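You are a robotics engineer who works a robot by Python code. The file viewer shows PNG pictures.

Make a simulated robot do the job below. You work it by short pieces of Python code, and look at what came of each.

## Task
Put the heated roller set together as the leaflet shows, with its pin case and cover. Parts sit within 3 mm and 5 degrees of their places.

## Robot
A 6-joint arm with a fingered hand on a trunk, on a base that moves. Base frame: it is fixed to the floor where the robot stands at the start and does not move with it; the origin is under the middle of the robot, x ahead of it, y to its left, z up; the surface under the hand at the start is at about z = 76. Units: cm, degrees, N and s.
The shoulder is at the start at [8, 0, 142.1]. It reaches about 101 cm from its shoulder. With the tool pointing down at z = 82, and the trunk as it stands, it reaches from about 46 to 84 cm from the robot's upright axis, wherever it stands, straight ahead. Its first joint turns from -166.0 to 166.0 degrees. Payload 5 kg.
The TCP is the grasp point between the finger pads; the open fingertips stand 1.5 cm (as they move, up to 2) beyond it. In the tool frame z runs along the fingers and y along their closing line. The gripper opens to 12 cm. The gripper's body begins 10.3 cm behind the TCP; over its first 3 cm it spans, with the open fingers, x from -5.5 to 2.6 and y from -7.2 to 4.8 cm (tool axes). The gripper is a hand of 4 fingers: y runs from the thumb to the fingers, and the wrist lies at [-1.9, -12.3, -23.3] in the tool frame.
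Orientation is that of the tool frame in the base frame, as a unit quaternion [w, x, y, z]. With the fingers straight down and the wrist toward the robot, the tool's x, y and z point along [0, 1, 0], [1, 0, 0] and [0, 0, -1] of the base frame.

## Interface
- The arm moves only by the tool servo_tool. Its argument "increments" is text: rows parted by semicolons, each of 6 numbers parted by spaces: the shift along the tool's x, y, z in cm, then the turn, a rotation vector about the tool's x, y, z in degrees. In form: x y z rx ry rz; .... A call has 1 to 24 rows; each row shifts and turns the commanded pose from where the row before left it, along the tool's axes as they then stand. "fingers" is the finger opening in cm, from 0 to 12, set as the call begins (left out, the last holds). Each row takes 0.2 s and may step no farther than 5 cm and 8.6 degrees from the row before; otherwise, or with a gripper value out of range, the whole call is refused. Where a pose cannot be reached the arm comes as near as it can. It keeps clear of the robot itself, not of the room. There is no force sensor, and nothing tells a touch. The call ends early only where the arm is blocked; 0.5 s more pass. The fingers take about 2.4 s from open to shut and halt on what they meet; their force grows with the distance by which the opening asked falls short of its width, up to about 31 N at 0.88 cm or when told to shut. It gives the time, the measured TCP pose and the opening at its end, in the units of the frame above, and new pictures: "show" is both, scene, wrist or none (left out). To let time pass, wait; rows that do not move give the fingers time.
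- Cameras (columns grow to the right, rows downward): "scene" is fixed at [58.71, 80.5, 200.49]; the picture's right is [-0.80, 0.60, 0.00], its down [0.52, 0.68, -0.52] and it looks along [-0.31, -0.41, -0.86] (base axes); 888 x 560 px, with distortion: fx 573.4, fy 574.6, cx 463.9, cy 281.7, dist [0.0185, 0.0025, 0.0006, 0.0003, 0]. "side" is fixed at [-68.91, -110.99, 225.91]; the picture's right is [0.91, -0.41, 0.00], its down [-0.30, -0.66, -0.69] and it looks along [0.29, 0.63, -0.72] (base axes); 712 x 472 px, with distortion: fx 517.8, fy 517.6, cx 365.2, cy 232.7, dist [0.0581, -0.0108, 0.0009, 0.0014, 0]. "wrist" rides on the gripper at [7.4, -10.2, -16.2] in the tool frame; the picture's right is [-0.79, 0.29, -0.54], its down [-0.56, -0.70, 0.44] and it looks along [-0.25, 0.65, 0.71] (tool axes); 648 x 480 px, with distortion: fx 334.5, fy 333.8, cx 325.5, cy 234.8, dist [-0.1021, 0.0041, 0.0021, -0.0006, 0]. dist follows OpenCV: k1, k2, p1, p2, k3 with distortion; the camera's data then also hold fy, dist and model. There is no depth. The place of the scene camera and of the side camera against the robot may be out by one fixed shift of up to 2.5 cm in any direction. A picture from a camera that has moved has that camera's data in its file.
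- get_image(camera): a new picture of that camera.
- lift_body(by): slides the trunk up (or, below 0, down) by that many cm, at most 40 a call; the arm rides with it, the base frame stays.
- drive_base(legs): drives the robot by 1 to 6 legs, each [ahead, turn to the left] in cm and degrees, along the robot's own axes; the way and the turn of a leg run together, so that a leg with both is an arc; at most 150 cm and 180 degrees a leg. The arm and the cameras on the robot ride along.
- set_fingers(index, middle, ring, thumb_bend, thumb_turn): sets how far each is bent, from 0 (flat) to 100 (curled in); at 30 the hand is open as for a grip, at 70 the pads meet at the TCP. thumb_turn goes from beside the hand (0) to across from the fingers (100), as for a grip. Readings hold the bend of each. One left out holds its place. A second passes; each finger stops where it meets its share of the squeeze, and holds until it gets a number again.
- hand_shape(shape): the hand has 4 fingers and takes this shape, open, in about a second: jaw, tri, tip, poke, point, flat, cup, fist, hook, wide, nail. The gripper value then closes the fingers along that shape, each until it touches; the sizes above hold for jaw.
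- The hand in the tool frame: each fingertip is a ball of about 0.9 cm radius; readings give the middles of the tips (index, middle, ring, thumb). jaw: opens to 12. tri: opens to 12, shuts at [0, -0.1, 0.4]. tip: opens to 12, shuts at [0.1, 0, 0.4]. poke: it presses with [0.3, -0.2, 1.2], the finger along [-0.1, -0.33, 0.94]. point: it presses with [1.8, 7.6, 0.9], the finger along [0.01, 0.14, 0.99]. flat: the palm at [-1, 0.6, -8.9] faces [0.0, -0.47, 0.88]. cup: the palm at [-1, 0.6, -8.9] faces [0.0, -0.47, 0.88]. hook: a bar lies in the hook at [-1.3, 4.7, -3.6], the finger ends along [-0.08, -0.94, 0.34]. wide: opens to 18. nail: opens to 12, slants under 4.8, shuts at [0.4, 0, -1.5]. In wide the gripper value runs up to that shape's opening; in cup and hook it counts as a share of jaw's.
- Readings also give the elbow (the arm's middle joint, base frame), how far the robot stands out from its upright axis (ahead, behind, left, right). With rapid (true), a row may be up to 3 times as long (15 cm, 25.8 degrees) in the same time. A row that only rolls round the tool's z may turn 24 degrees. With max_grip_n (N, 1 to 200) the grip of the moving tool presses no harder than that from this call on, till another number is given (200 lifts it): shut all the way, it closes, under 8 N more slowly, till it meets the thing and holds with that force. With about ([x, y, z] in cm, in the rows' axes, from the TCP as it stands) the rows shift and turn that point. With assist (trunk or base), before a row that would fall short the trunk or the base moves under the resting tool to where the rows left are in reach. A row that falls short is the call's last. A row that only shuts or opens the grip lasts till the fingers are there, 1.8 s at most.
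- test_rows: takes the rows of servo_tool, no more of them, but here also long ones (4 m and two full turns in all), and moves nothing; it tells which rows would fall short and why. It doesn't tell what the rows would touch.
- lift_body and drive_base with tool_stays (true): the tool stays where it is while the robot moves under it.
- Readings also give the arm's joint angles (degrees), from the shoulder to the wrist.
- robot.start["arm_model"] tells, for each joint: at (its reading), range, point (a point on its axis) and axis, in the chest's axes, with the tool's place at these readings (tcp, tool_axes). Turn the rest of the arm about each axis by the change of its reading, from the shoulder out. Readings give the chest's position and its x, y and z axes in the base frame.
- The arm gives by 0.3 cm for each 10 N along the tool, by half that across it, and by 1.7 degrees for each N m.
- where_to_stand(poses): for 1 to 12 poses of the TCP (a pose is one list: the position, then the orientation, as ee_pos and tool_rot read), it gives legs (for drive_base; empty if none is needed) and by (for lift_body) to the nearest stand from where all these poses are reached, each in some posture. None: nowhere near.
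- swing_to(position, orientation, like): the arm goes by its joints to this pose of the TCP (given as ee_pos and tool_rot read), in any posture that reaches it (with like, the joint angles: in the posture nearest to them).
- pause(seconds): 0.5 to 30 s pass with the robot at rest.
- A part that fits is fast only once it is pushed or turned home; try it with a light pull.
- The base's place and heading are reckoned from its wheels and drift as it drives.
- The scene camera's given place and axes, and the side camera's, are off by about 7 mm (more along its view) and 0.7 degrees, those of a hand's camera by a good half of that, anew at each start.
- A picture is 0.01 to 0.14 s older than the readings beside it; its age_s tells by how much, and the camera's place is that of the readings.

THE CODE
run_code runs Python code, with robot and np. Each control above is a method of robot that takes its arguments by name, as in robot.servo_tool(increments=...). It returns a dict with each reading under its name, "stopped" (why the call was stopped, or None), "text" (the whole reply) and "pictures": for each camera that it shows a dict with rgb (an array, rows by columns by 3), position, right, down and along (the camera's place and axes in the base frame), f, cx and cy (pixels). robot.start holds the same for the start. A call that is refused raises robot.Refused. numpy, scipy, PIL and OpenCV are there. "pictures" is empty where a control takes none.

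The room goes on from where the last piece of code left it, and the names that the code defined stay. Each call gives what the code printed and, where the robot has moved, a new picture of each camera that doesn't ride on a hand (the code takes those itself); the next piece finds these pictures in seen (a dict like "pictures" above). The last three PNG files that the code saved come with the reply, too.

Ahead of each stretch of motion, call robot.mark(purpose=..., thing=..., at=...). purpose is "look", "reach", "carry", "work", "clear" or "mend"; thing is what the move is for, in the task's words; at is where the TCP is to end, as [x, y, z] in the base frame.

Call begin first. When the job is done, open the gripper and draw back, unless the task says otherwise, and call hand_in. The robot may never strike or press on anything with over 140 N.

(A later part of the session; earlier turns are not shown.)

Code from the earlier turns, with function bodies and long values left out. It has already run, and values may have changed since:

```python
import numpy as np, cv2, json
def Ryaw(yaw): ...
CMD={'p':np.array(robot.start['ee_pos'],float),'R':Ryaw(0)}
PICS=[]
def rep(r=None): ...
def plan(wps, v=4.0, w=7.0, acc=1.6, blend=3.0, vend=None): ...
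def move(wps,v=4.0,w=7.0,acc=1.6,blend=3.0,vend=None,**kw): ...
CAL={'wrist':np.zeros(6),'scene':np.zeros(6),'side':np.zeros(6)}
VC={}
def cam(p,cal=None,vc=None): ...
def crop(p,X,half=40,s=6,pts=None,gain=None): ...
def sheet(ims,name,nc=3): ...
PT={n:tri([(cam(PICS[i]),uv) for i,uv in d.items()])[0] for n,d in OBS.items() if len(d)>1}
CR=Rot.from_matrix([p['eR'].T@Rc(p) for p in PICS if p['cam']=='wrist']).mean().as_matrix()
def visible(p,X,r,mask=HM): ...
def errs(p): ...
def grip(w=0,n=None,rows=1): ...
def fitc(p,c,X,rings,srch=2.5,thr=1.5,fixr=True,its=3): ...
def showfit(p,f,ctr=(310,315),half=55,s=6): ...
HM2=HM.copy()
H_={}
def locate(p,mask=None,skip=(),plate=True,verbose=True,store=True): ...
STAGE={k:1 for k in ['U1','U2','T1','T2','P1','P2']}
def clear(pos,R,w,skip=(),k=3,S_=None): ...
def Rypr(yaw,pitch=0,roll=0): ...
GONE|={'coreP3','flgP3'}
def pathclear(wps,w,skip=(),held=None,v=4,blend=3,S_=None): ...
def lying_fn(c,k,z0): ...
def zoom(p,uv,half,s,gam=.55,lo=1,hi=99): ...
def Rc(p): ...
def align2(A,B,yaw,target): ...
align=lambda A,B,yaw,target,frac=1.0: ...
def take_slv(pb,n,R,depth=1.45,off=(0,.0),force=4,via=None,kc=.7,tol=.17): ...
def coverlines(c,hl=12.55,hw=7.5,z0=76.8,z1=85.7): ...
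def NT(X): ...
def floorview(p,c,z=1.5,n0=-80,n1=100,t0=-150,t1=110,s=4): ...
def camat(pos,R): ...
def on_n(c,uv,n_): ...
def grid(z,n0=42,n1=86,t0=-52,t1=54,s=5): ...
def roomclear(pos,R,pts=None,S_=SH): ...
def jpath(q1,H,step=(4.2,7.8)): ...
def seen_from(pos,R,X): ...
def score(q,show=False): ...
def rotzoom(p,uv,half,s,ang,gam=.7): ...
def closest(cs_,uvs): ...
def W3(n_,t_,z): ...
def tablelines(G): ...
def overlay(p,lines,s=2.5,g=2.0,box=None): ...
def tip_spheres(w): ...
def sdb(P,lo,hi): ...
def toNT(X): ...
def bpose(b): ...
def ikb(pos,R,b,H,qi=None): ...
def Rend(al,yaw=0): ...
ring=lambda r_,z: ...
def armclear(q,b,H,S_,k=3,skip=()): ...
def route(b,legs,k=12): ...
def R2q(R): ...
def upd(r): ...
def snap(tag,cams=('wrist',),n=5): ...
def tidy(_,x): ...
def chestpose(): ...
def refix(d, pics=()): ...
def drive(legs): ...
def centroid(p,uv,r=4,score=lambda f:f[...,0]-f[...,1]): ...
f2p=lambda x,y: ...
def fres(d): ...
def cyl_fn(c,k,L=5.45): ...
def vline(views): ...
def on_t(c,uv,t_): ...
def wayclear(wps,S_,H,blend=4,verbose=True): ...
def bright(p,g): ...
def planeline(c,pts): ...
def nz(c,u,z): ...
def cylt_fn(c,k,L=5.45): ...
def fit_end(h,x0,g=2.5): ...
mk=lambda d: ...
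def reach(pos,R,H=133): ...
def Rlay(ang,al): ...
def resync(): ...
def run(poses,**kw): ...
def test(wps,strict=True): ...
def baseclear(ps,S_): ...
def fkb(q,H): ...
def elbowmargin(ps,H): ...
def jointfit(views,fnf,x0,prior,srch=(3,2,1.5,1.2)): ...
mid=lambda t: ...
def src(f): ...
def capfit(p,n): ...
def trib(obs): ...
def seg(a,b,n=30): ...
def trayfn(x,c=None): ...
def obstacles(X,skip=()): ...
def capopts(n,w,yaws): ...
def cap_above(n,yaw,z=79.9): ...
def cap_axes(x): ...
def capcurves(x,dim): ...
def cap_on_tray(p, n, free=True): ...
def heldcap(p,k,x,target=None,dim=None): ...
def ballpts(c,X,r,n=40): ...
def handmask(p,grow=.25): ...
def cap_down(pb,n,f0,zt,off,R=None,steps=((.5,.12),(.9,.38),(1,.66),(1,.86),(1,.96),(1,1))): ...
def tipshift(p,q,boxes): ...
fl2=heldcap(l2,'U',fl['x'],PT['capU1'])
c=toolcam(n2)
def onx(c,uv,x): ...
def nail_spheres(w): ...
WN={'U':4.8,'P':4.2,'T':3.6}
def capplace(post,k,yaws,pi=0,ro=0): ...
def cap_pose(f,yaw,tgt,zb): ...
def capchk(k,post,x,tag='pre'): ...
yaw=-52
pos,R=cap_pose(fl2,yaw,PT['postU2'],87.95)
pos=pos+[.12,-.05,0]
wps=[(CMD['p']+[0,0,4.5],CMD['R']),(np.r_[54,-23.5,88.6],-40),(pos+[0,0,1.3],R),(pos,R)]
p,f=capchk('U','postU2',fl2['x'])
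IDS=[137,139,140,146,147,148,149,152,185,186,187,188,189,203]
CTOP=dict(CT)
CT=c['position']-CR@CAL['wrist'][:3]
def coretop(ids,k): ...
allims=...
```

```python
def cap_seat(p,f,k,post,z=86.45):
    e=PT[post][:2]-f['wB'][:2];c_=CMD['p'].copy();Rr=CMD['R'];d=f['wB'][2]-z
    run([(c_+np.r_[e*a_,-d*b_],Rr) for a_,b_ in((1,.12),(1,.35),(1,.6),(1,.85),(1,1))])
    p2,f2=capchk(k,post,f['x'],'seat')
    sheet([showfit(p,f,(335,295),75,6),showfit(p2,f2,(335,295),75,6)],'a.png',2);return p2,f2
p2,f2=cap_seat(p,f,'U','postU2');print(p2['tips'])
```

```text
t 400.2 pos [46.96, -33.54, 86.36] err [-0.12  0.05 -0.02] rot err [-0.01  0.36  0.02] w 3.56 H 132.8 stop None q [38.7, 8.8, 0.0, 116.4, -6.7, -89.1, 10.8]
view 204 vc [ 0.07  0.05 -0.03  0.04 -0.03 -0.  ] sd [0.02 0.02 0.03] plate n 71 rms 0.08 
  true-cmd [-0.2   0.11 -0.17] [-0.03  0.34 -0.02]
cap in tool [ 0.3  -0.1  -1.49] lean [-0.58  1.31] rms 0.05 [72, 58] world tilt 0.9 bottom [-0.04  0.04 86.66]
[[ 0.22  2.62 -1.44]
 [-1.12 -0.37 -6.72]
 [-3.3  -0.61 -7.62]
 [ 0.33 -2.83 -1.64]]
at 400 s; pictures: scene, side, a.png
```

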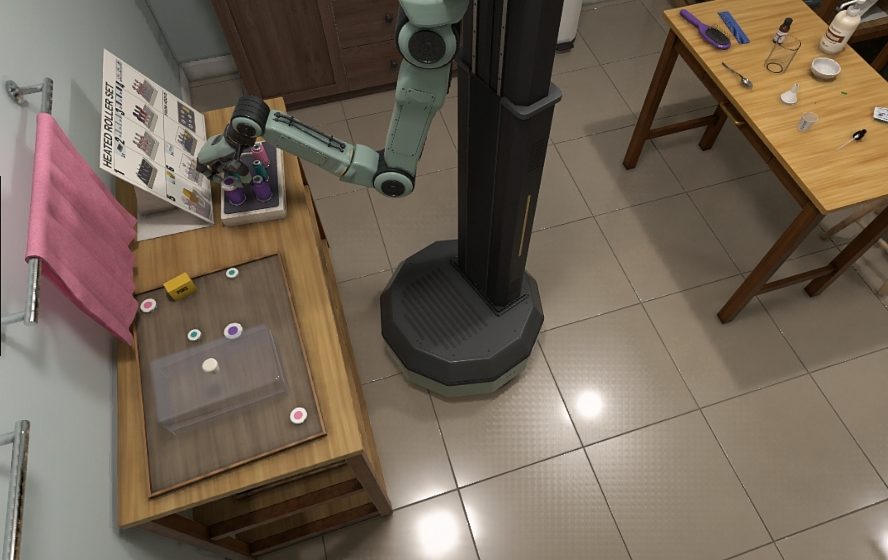

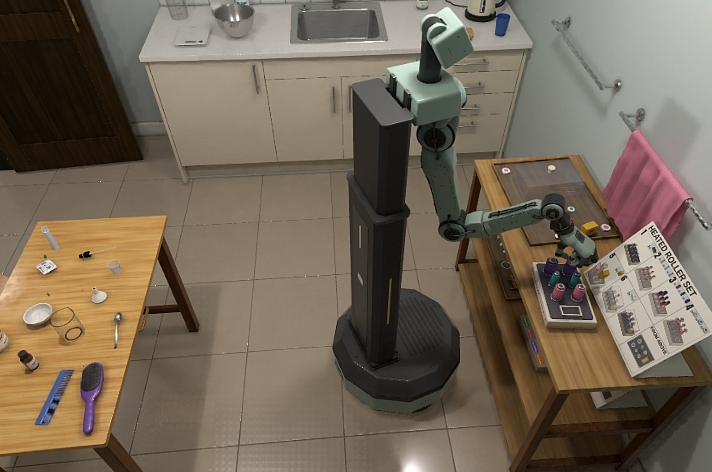

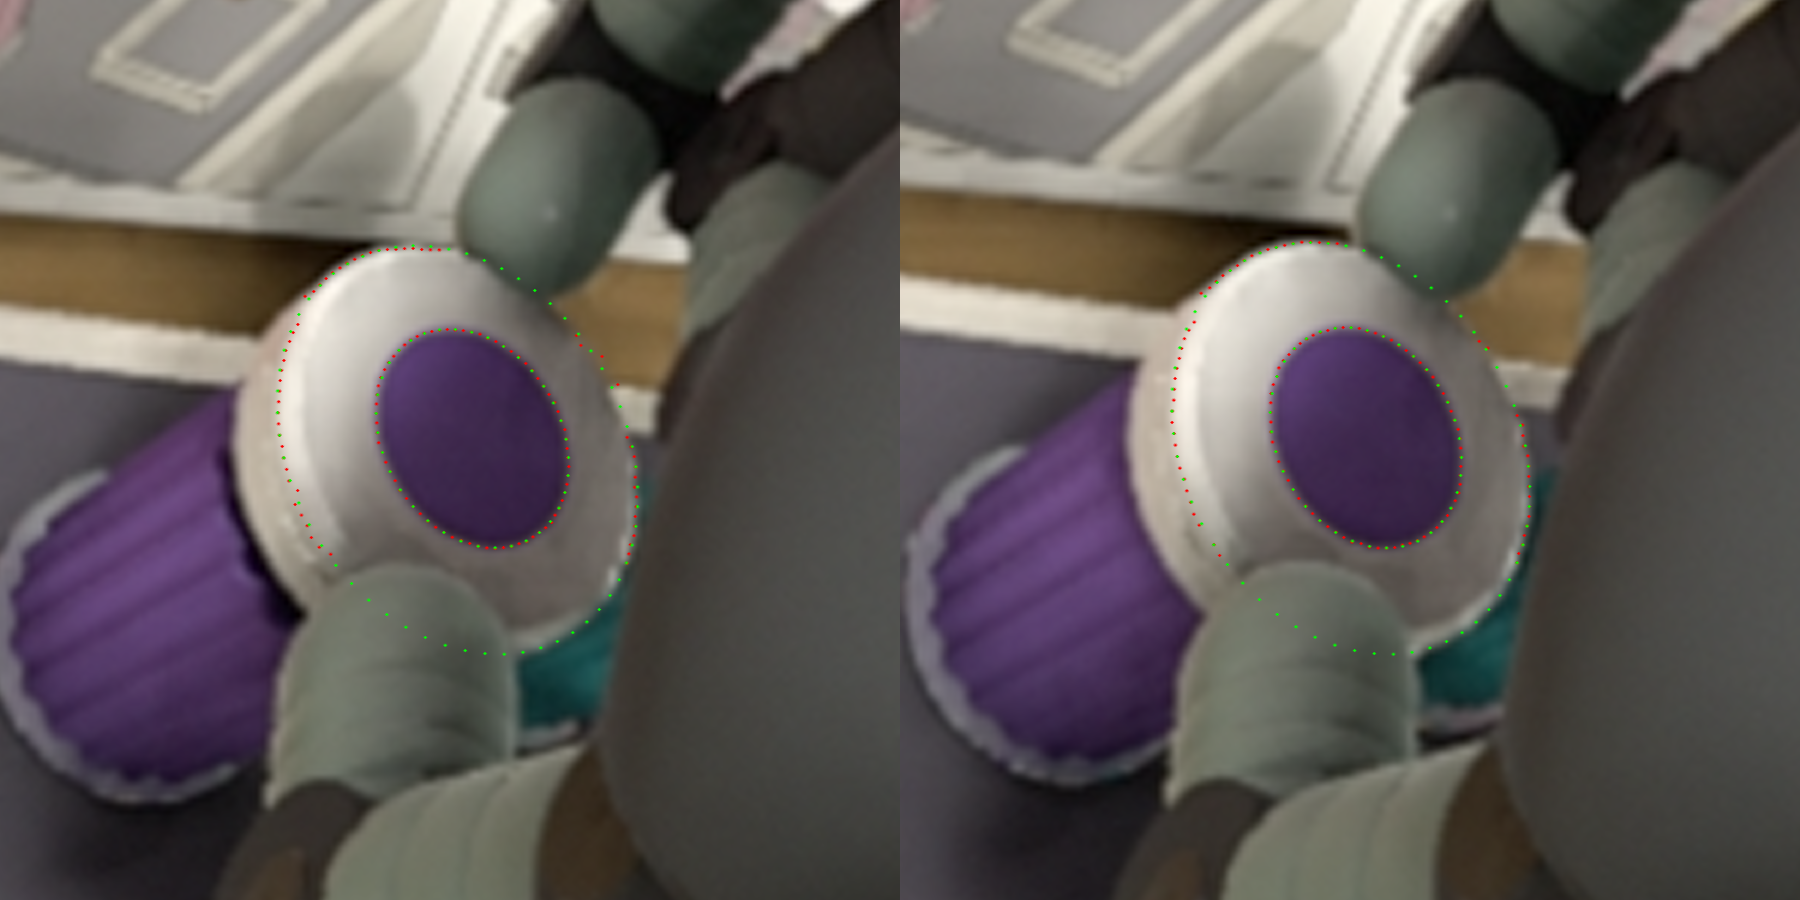

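```python
robot.mark(purpose='clear',thing='purple cap',at=tidy(0,CMD['p']+[0,0,3]))
c_=CMD['p'].copy();run([(c_+[0,0,.15],CMD['R']),(c_+[0,0,.25],CMD['R']),(c_+[0,0,.25],CMD['R'])],fingers=4.8)
q=snap('released capU2');locate(q);fq=heldcap(q,'U',f2['x'],PT['postU2']);print(q['tips'])
sheet([showfit(p2,f2,(335,295),75,6),showfit(q,fq,(335,295),75,6)],'a.png',2)
```

```text
t 401.2 pos [46.83, -33.61, 86.43] err [-0.25 -0.02 -0.2 ] rot err [-0.05  0.47  0.02] w 4.56 H 132.79 stop None q [38.7, 8.9, 0.0, 116.5, -6.7, -89.5, 10.7]
view 205 vc [-0.12  0.04 -0.05  0.04 -0.   -0.  ] sd [0.02 0.02 0.03] plate n 71 rms 0.09 
  true-cmd [-0.22  0.08 -0.28] [-0.    0.45 -0.04]
cap in tool [ 0.35 -0.1  -1.35] lean [-0.9   0.26] rms 0.05 [72, 77] world tilt nan bottom [-0.04  0.05 86.66]
[[ 0.18  3.25 -1.45]
 [-1.1  -0.48 -6.56]
 [-3.27 -0.7  -7.41]
 [ 0.22 -3.29 -1.75]]
at 401 s; pictures: scene, side, a.png
```

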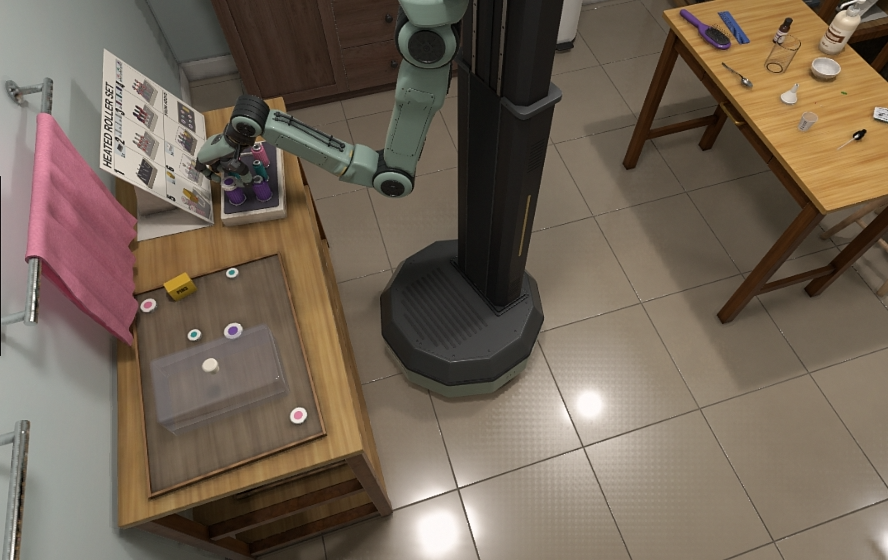

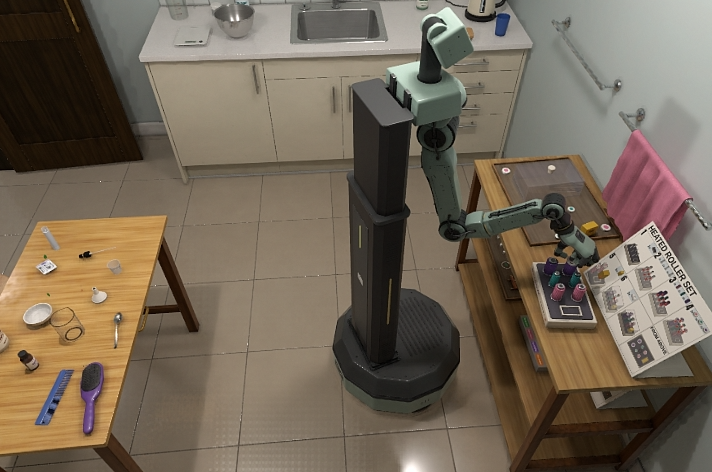

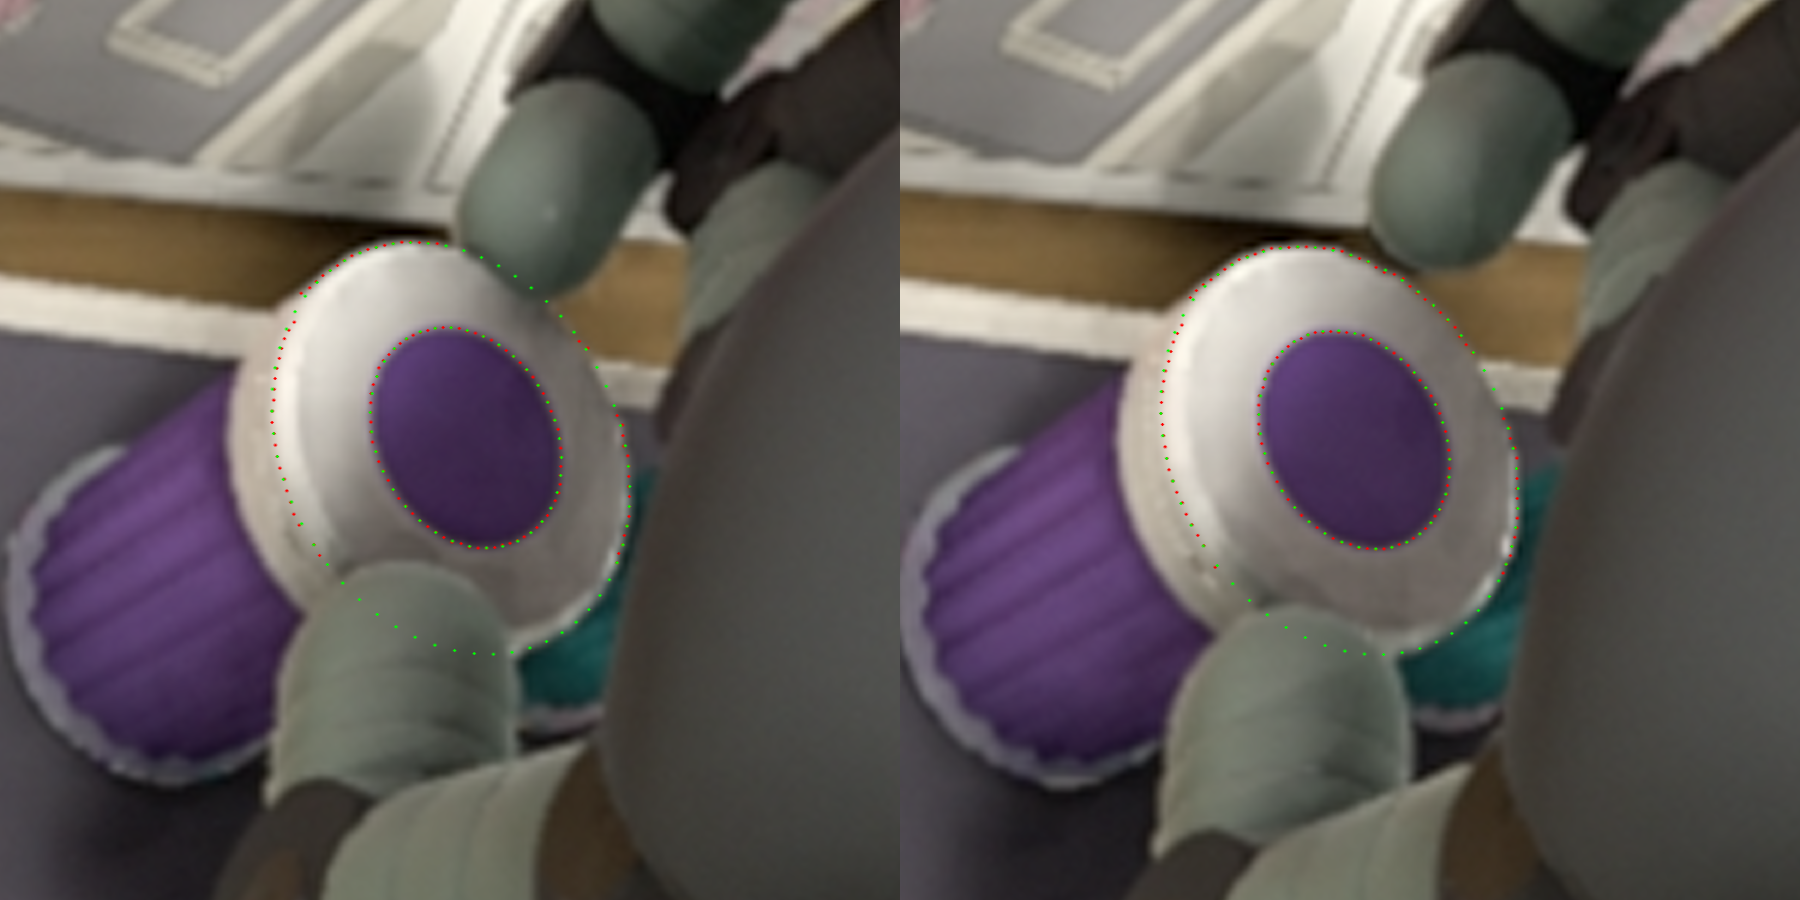

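```python
STAGE['U2']=3
NO=np.array([.25,-.05]);ZT=-1.56
def capopts(n,yaws,pi=0,ro=0,Hh=132.8):
    for yaw in yaws:
        R=Rypr(yaw,pi,ro);pos=PT[n]-R@np.r_[NO,ZT];print('  ',n,yaw,clear(pos,R,0,[n],3,nail_spheres(WN[n[3]])),reach(pos,R,Hh))
capopts('capU2',(-35,-25,-15))
def cap_above(n,R,h=1.9):
    R=Ryaw(R) if np.isscalar(R) else R
    return PT[n]-R@np.r_[NO,ZT]+[.13,-.05,h+.4],R
def goto_cap(n,R,via,thing,rise=3.2,w=None,skip=()):
    pos,R=cap_above(n,R);c_=CMD['p'].copy();R0=CMD['R']
    wps=[(c_+[0,0,rise],R0)]+via+[(pos+[0,0,2.5],R),(pos,R)]
    pathclear(wps,0,list(skip),S_=nail_spheres(4.8),blend=2);test(wps)
    robot.mark(purpose='reach',thing=thing,at=tidy(0,pos-[0,0,2.3]))
    ps=[(c_+[0,0,.5],R0)];old=CMD['p'];CMD['p']=ps[0][0];ps+=plan(wps,v=4,acc=1.4,blend=3);CMD['p']=old
    run(ps,**({} if w is None else {'fingers':w}))
    pb=snap('above '+n);locate(pb,skip=[n],plate=False);f0=cap_on_tray(pb,n)
    sheet([showfit(pb,f0,(335,295),75,6),crop(pb,(335,295),150,3)],'a.png',2);return pb,f0
pb,f0=goto_cap('capU2',-24,[(np.r_[55,-20,88],-40)],'purple cap',skip=['postU2'])
```

```text
capU2 -35 [(1.56, 'cover'), (1.72, 'capT2'), (7.21, 'rim')] el91 w-76
   capU2 -25 [(1.78, 'capT2'), (2.55, 'cover'), (6.98, 'rim')] el93 w-73
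   capU2 -15 [(2.12, 'capT2'), (2.63, 'cover'), (6.93, 'rim')] el94 w-70
[((1.57, 0.97), 'capU2'), ((2.44, 0.0), 'postU1'), ((2.69, 0.97), 'cover'), ((3.14, 0.97), 'capT2'), ((3.67, 0.0), 'postT2')]
t 404.6 pos [65.02, -1.1, 78.26] err [-0.21 -0.03 -0.44] rot err [-0.22  0.54 -0.08] w 4.86 H 132.8 stop None q [-3.5, 13.2, 0.0, 95.8, -16.4, -76.2, 25.9]
view 206 vc [ 0.04  0.01 -0.02  0.01 -0.    0.01] sd [0.03 0.07 0.05] plate n 0 rms 0.00 capT1[-0. -0.]
  true-cmd [-0.22 -0.01 -0.55] [-0.14  0.46 -0.13]
capU2 moved [-0.01 -0.05] dims [1.12 2.1  0.16] rms 0.05 [72, 94] in tool [0.29 0.01 0.19 0.01 0.01]
at 405 s; pictures: scene, side, a.png
```

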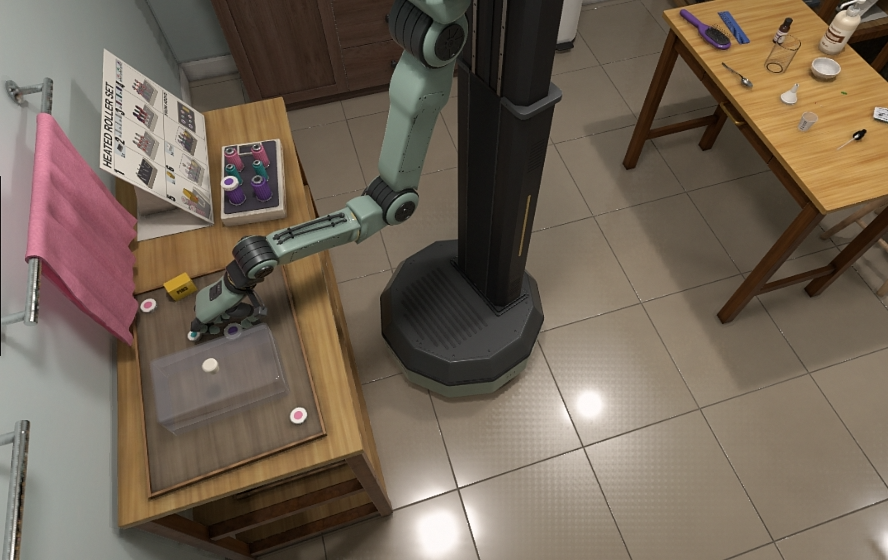

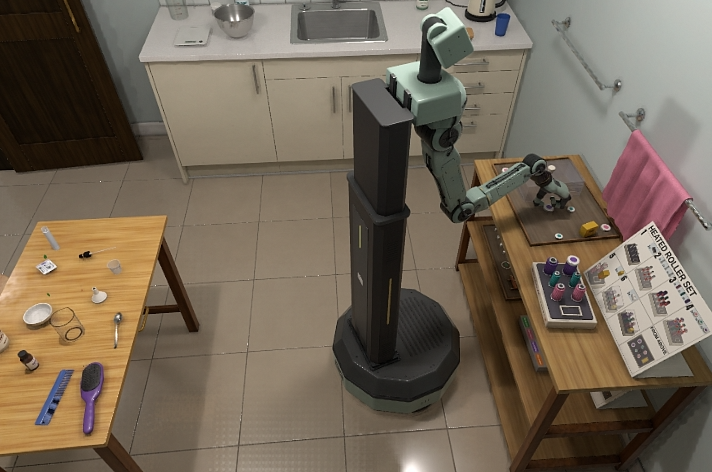

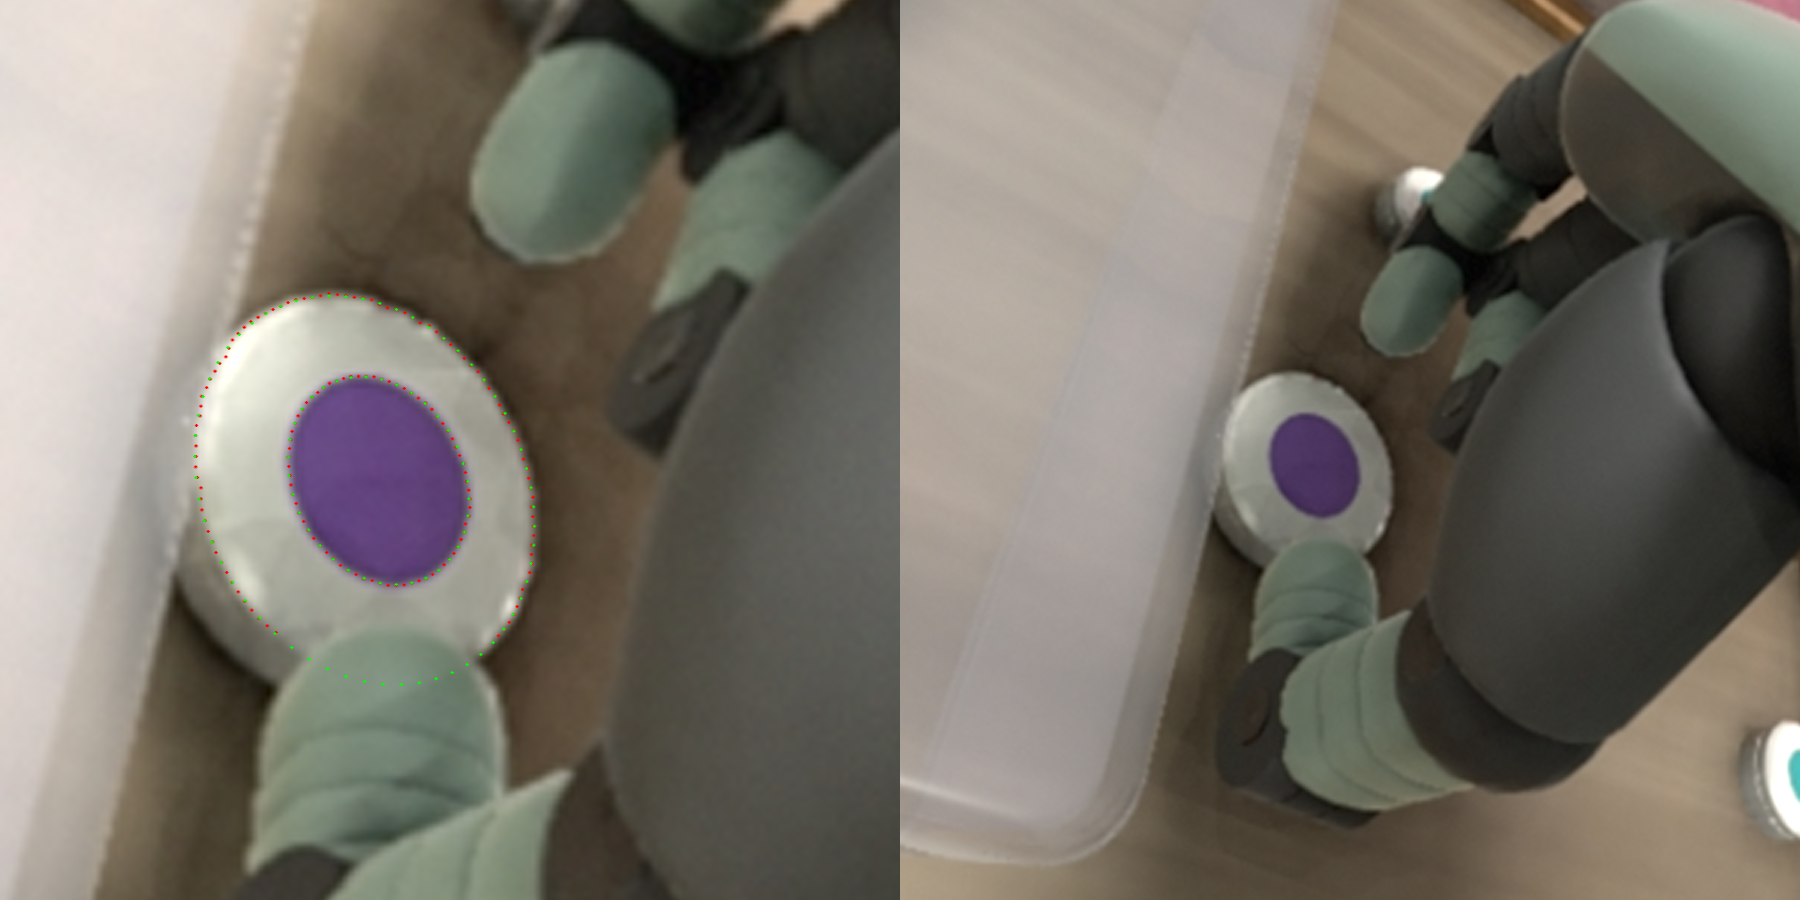

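```python
NO=np.array([.26,.0]);WCN={'U':3.3,'P':2.65,'T':2.0}
def take_cap(pb,n,f0,zt=-1.6,R=None):
    k=n[3];a,fa=cap_down(pb,n,f0,zt,NO,R,steps=((.6,.2),(1,.55),(1,.85),(1,1)))
    u=np.r_[fa['x'][3:5],1];e=fa['x'][:3]-np.r_[NO,zt]
    print('offset',e)
    if abs(e[0])>.14 or abs(e[1])>.25 or e[2]>.14:
        sheet([showfit(a,fa,(335,295),75,6)],'a.png',1);return a,fa,False
    grip(WCN[k],5);GONE.add(n)
    h=snap('held '+n);VC[h['id']]=VC[a['id']];fh=heldcap(h,k,fa['x'],PT[n])
    sheet([showfit(a,fa,(335,295),75,6),showfit(h,fh,(335,295),75,6)],'a.png',2);return h,fh,True
h,fh,ok=take_cap(pb,'capU2',f0)
capplace('postU1','U',range(-80,11,10))
```

```text
t 405.9 pos [65.02, -1.09, 76.45] err [-0.23 -0.04 -0.46] rot err [-0.2   0.15 -0.37] w 4.86 H 132.8 stop None q [-3.6, 12.3, 0.0, 93.9, -16.6, -72.8, 27.0]
view 207 vc [-0.03  0.03 -0.06  0.02 -0.01 -0.02] sd [0.03 0.08 0.05] plate n 0 rms 0.00 capT1[-0.  0.]
  true-cmd [-0.19  0.08 -0.44] [-0.09  0.25 -0.29]
cap in tool [ 0.23 -0.02 -1.55] lean [ 0.14 -0.33] rms 0.07 [72, 73] world tilt nan bottom [-0.01  0.08 76.98]
offset [-0.03 -0.02  0.05]
t 407.2 pos [64.98, -1.17, 76.58] err [-0.27 -0.12 -0.33] rot err [-0.3   0.08 -0.37] w 3.6 H 132.8 stop None q [-3.5, 12.4, 0.0, 93.9, -16.6, -72.8, 27.0]
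[[0.26, 2.67, -1.44], [-1.05, -0.5, -6.19], [-3.27, -0.85, -7.04], [0.31, -2.89, -1.68]]
cap in tool [ 0.26 -0.11 -1.48] lean [-0.03 -0.33] rms 0.05 [72, 66] world tilt 0.4 bottom [-0.23  0.09 76.91]
   postU1 -80 [(1.69, 'postT1'), (2.37, 'postU2')] el123 w-98 el126 w-103
   postU1 -70 [(1.62, 'postU2'), (1.85, 'postT1')] el125 w-94 el128 w-99
   postU1 -60 [(0.86, 'postU2'), (1.88, 'postT1')] el126 w-91 el129 w-96
   postU1 -50 [(0.21, 'postU2'), (2.08, 'postT1')] el126 w-89 el129 w-95
   postU1 -40 [(-0.2, 'postU2'), (2.22, 'postT1')] el126 w-89 el129 w-95
   postU1 -30 [(-0.4, 'postU2'), (2.37, 'postT1')] el124 w-90 el127 w-96
   postU1 -20 [(-0.36, 'postU2'), (2.43, 'postT1')] el122 w-93 el125 w-98
   postU1 -10 [(-0.06, 'postU2'), (2.61, 'postT1')] el120 w-96 el123 w-101
   postU1 0 [(0.44, 'postU2'), (2.9, 'postT1')] el117 w-100 el120 w-104
   postU1 10 [(1.15, 'postU2'), (2.59, 'postT1')] el113 w-104 el116 w-108
at 407 s; pictures: scene, side, a.png
```

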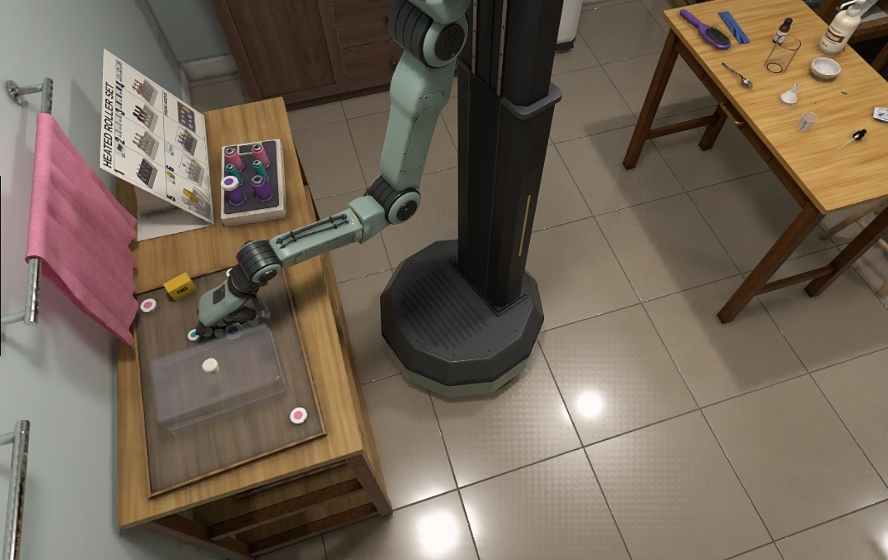

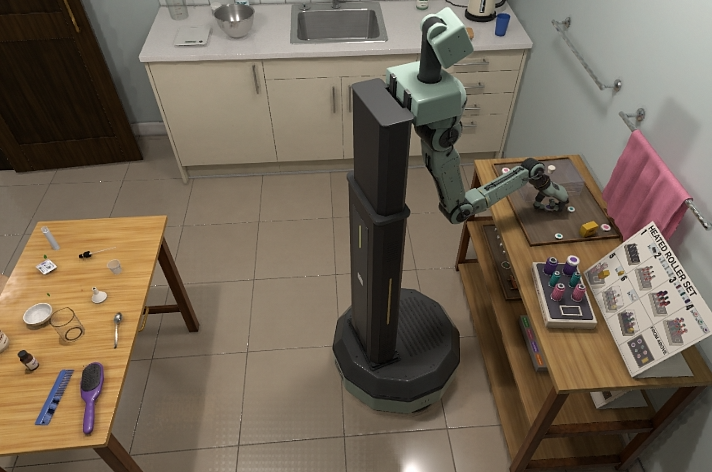

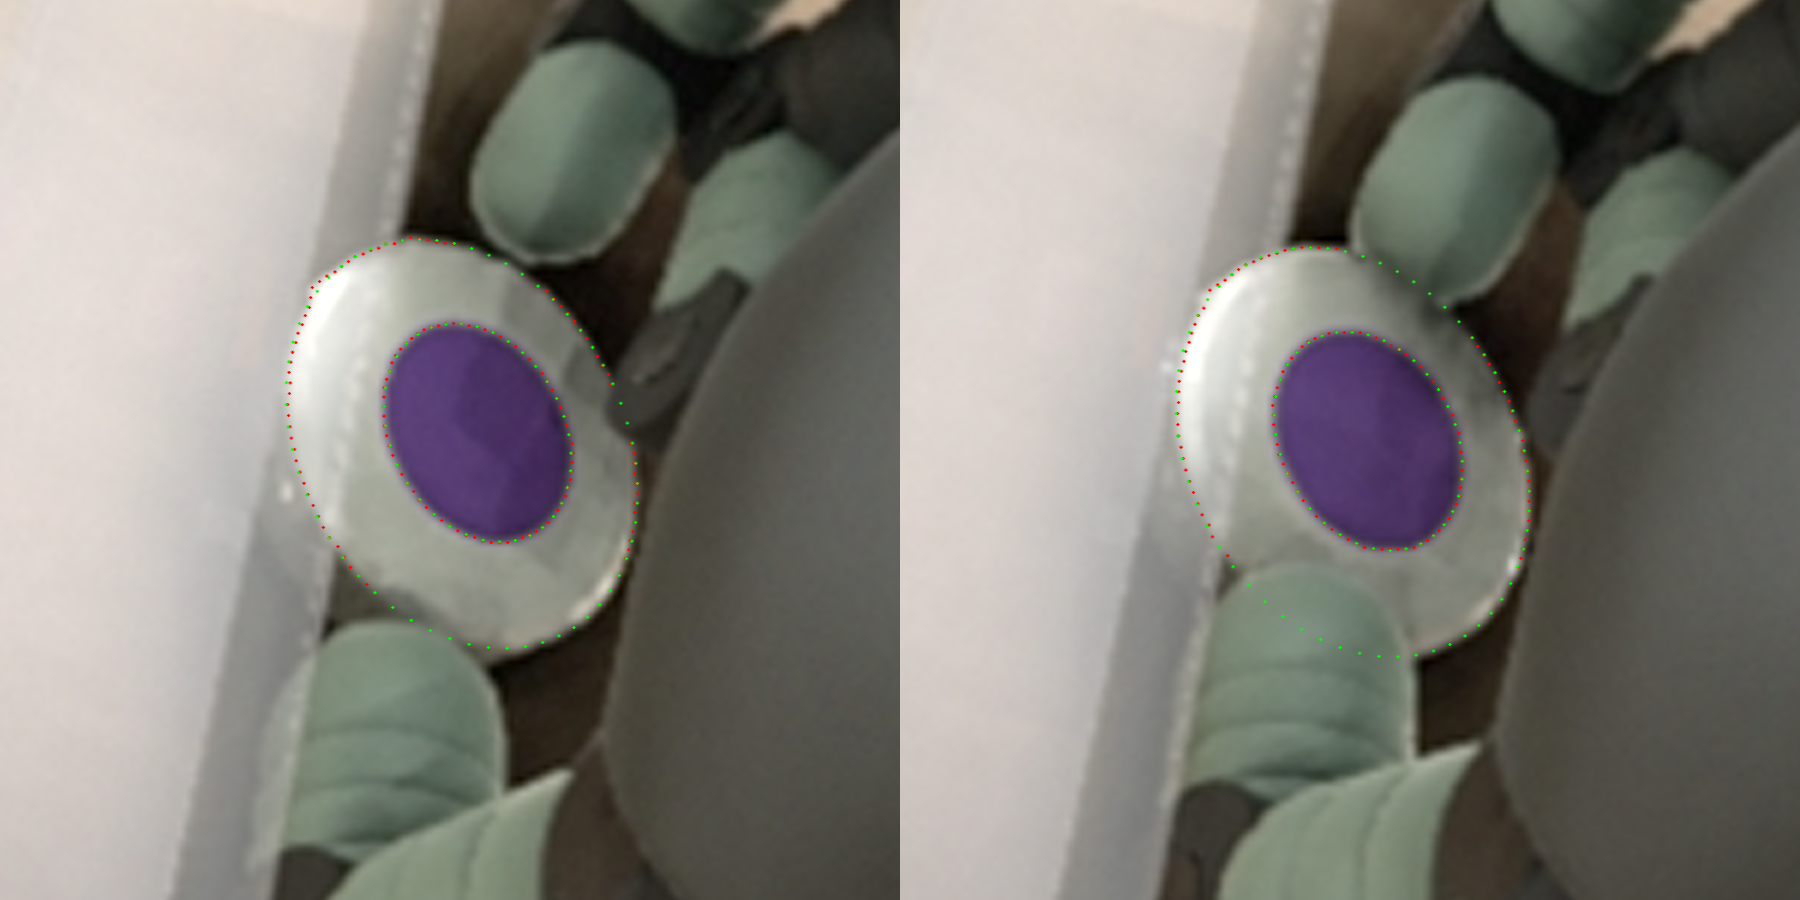

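```python
def carry_cap(fh,k,post,yaw,thing,via,up=3.2,v=3.4,chk=True,Rf=None):
    robot.mark(purpose='carry',thing=thing,at=tidy(0,np.r_[PT[post][:2],86.2]))
    c_=CMD['p'].copy();f=fh
    if chk:
        run([(c_+[0,0,z],CMD['R']) for z in(.4,1.0,1.4)])
        l=snap('lifted '+thing);locate(l,plate=False,verbose=False);f=heldcap(l,k,fh['x'])
        if np.linalg.norm(f['x'][:3]-fh['x'][:3])>.2 or np.abs(np.degrees(f['x'][3:]-fh['x'][3:])).max()>3 or f['rms']>.12:
            sheet([showfit(l,f,(335,295),75,6)],'a.png',1);raise Exception('cap moved in the grip')
    pos,R=cap_pose(f,yaw,PT[post],87.95);pos=pos+[.14,-.07,0]
    wps=[(CMD['p']+[0,0,up],CMD['R'])]+via+[(pos+[0,0,1.5],R),(pos,R)]
    pathclear(wps,0,[post],held=np.array([[.25,0,-1.2,1.]]),S_=nail_spheres(WCN[k]+.4));test(wps)
    move(wps,v=v,acc=1.2,blend=3.5)
    p,f=capchk(k,post,f['x'])
    sheet([showfit(p,f,(335,295),75,6),crop(p,(300,320),150,3)],'a.png',2);return p,f
p,f=carry_cap(fh,'U','postU1',-64,'purple cap',[(np.r_[49,-19.5,89],-48)])
```

```text
t 408.1 pos [65.11, -1.07, 77.89] err [-0.14 -0.02 -0.42] rot err [-0.14  0.05 -0.37] w 3.45 H 132.79 stop None q [-3.5, 12.7, 0.0, 95.8, -16.4, -74.9, 26.3]
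cap in tool [ 0.33 -0.04 -1.27] lean [-2.98 -4.68] rms 0.05 [70, 71] world tilt 5.3 bottom [65.05 -0.78 78.09]
Traceback (most recent call last):
  File "code198", line 15, in <module>
    p,f=carry_cap(fh,'U','postU1',-64,'purple cap',[(np.r_[49,-19.5,89],-48)])
        ~~~~~~~~~^^^^^^^^^^^^^^^^^^^^^^^^^^^^^^^^^^^^^^^^^^^^^^^^^^^^^^^^^^^^^
  File "code198", line 8, in carry_cap
    sheet([showfit(l,f,(335,295),75,6)],'a.png',1);raise Exception('cap moved in the grip')
                                                   ^^^^^^^^^^^^^^^^^^^^^^^^^^^^^^^^^^^^^^^^
Exception: cap moved in the grip
at 408 s; pictures: scene, side, a.png
```

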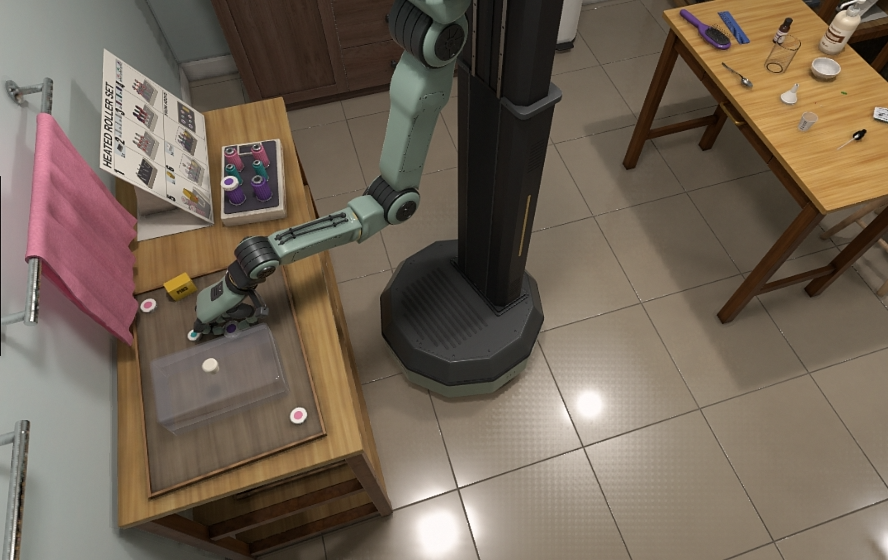

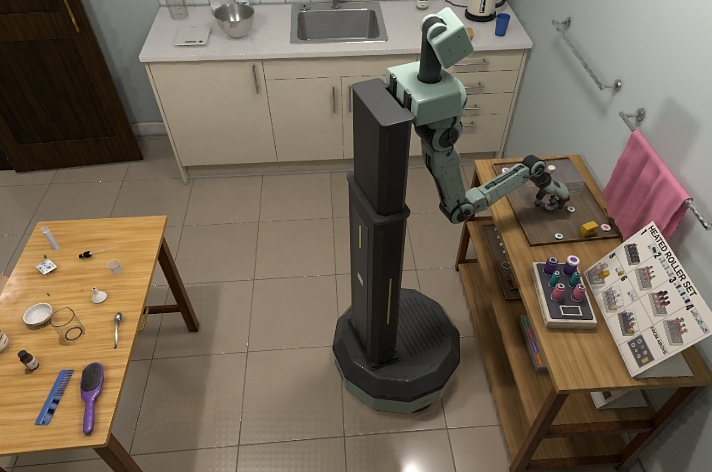

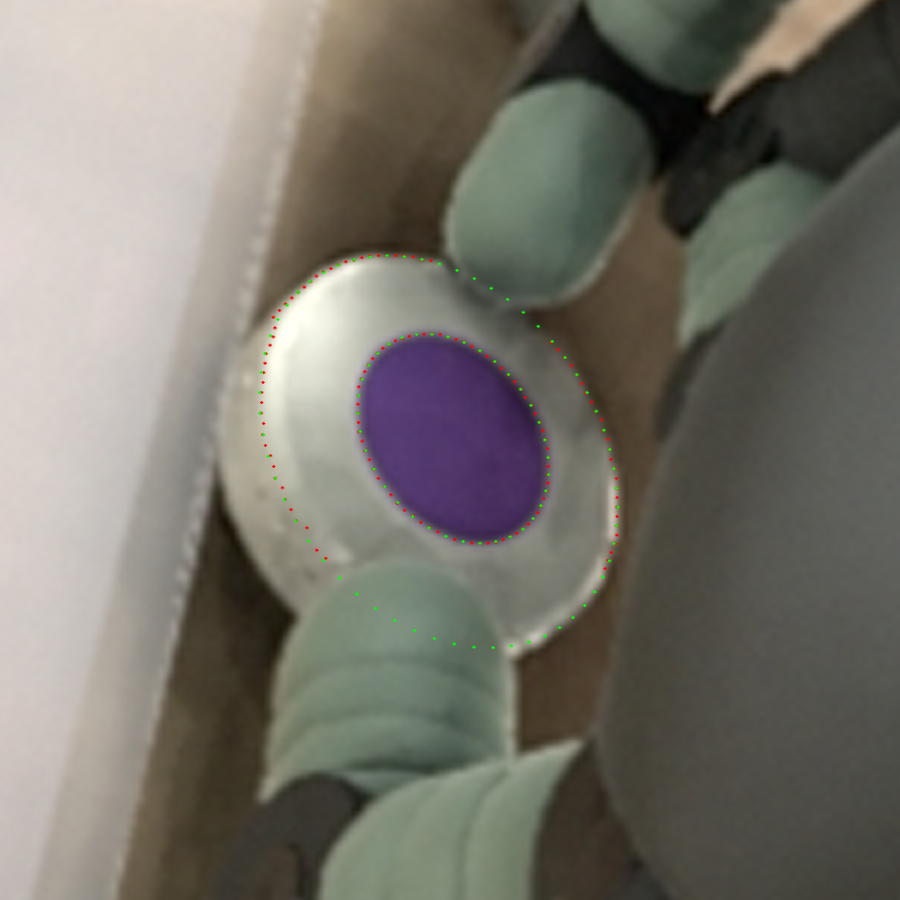

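```python
robot.mark(purpose='mend',thing='purple cap',at=tidy(0,CMD['p']-[0,0,1.5]))
c_=CMD['p'].copy();run([(c_-[0,0,z],CMD['R']) for z in(.45,.95,1.3)])
r=upd(robot.servo_tool(increments='0 0 0 0 0 0',fingers=4.8,max_grip_n=200));rep()
GONE.discard('capU2');pb=snap('set back capU2');locate(pb,skip=['capU2'],plate=False);f0=cap_on_tray(pb,'capU2');print(pb['tips'])
fb=heldcap(pb,'U',f0['xt'],dim=np.array([1.12,2.1,.16]))
sheet([showfit(pb,f0,(335,295),75,6),crop(pb,(355,250),25,18)],'a.png',2)
```

```text
t 409.0 pos [65.14, -1.3, 76.79] err [-0.11 -0.25 -0.22] rot err [-0.14  0.05 -0.37] w 3.48 H 132.88 stop None q [-3.4, 12.6, 0.0, 94.0, -16.5, -72.9, 26.8]
t 410.4 pos [65.15, -1.12, 76.46] err [-0.1  -0.07 -0.55] rot err [-0.27  0.24 -0.21] w 4.83 H 132.93 stop None q [-3.4, 12.5, 0.0, 93.8, -16.5, -72.8, 26.9]
view 210 vc [ 0.07  0.01 -0.02  0.01 -0.    0.02] sd [0.03 0.07 0.05] plate n 0 rms 0.00 capT1[-0. -0.]
  true-cmd [-0.07 -0.07 -0.47] [-0.19  0.2  -0.29]
capU2 moved [0.05 0.03] dims [1.12 2.1  0.15] rms 0.05 [72, 88] in tool [ 0.3  -0.11 -1.42 -0.   -0.  ]
[[ 0.18  3.3  -1.55]
 [-1.09 -0.46 -5.63]
 [-3.28 -0.83 -6.57]
 [ 0.22 -3.33 -1.6 ]]
cap in tool [ 0.3  -0.12 -1.43] lean [-0.1  -0.28] rms 0.05 [72, 88] world tilt nan bottom [65.18 -0.79 76.93]
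at 410 s; pictures: scene, side, a.png
```

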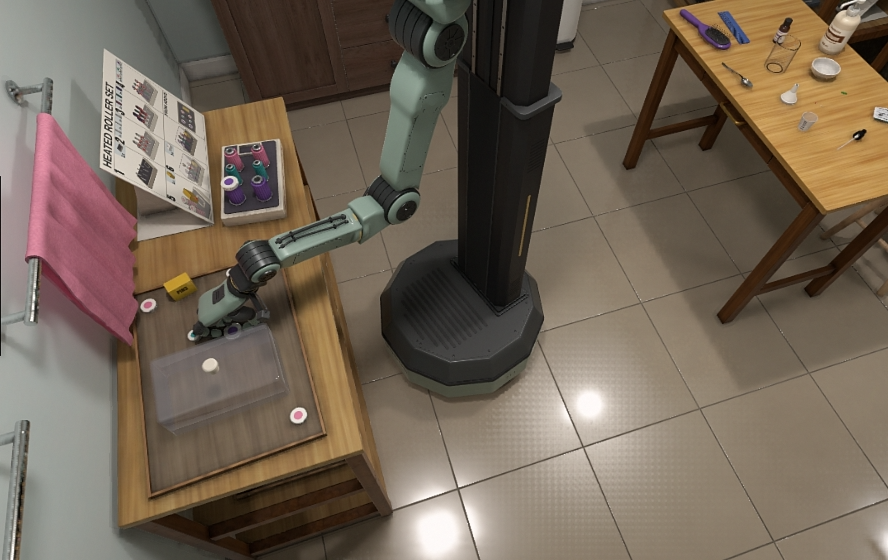

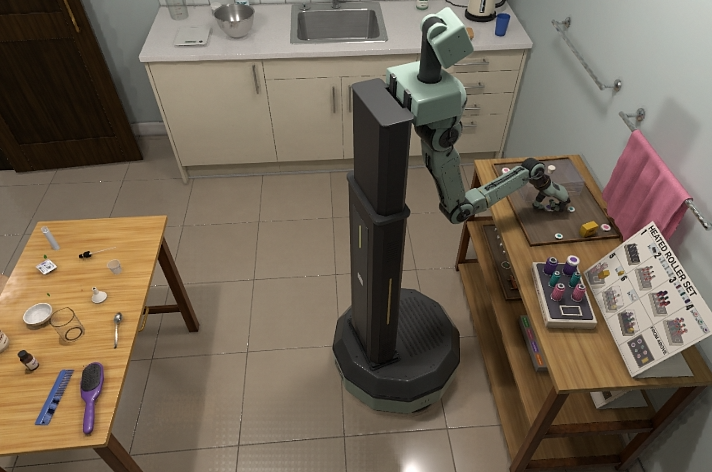

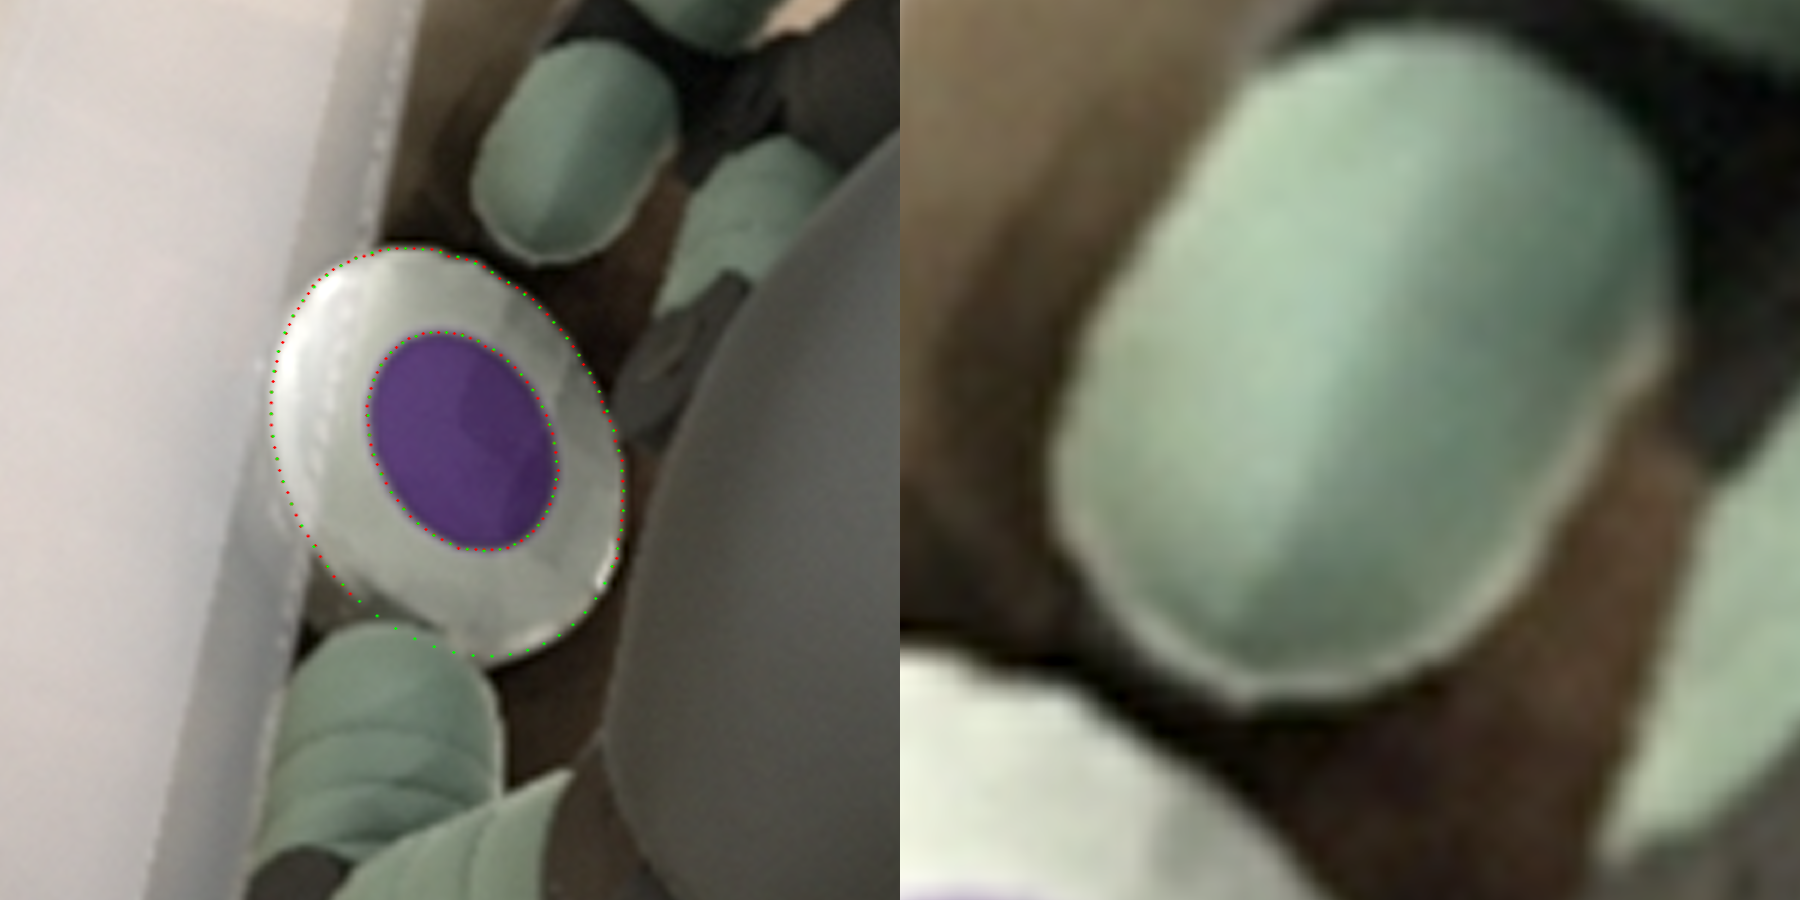

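```python
c_=CMD['p'].copy();Rr=CMD['R'];run([(c_+Rr@[.03,-.08,.2],Rr),(c_+Rr@[.04,-.1,.34],Rr)])
a=snap('at capU2 b');locate(a,skip=['capU2'],plate=False);H_['dim']=np.array([1.12,2.1,.16]);fa=heldcap(a,'U',fb['x']-[0,-.1,.2,0,0]);cap_on_tray(a,'capU2')
BXN=[(350,218,375,240),(312,345,338,375)];print(a['tips'],tipshift(pb,a,BXN))
sheet([showfit(a,fa,(335,295),75,6),crop(a,(355,250),25,18)],'a.png',2)
```

```text
t 411.2 pos [65.15, -1.05, 76.26] err [-0.03 -0.08 -0.41] rot err [-0.21  0.14 -0.21] w 4.83 H 132.94 stop None q [-3.5, 12.3, 0.0, 93.6, -16.6, -72.4, 27.1]
view 211 vc [-0.09  0.03 -0.05  0.02 -0.01 -0.03] sd [0.03 0.08 0.05] plate n 0 rms 0.00 capT1[-0.  0.]
  true-cmd [-0.11 -0.15 -0.49] [-0.2   0.18 -0.26]
cap in tool [ 0.26  0.01 -1.72] lean [-0.01 -0.33] rms 0.07 [72, 75] world tilt nan bottom [65.18 -0.89 76.86]
capU2 moved [ 0.02 -0.02] dims [1.12 2.08 0.15] rms 0.07 [72, 76] in tool [ 0.29 -0.03 -1.78 -0.   -0.01]
[[ 0.18  3.3  -1.55]
 [-1.1  -0.43 -5.65]
 [-3.28 -0.83 -6.57]
 [ 0.22 -3.33 -1.6 ]] [array([0.12, 0.  ]), array([0., 0.])]
at 411 s; pictures: scene, side, a.png
```

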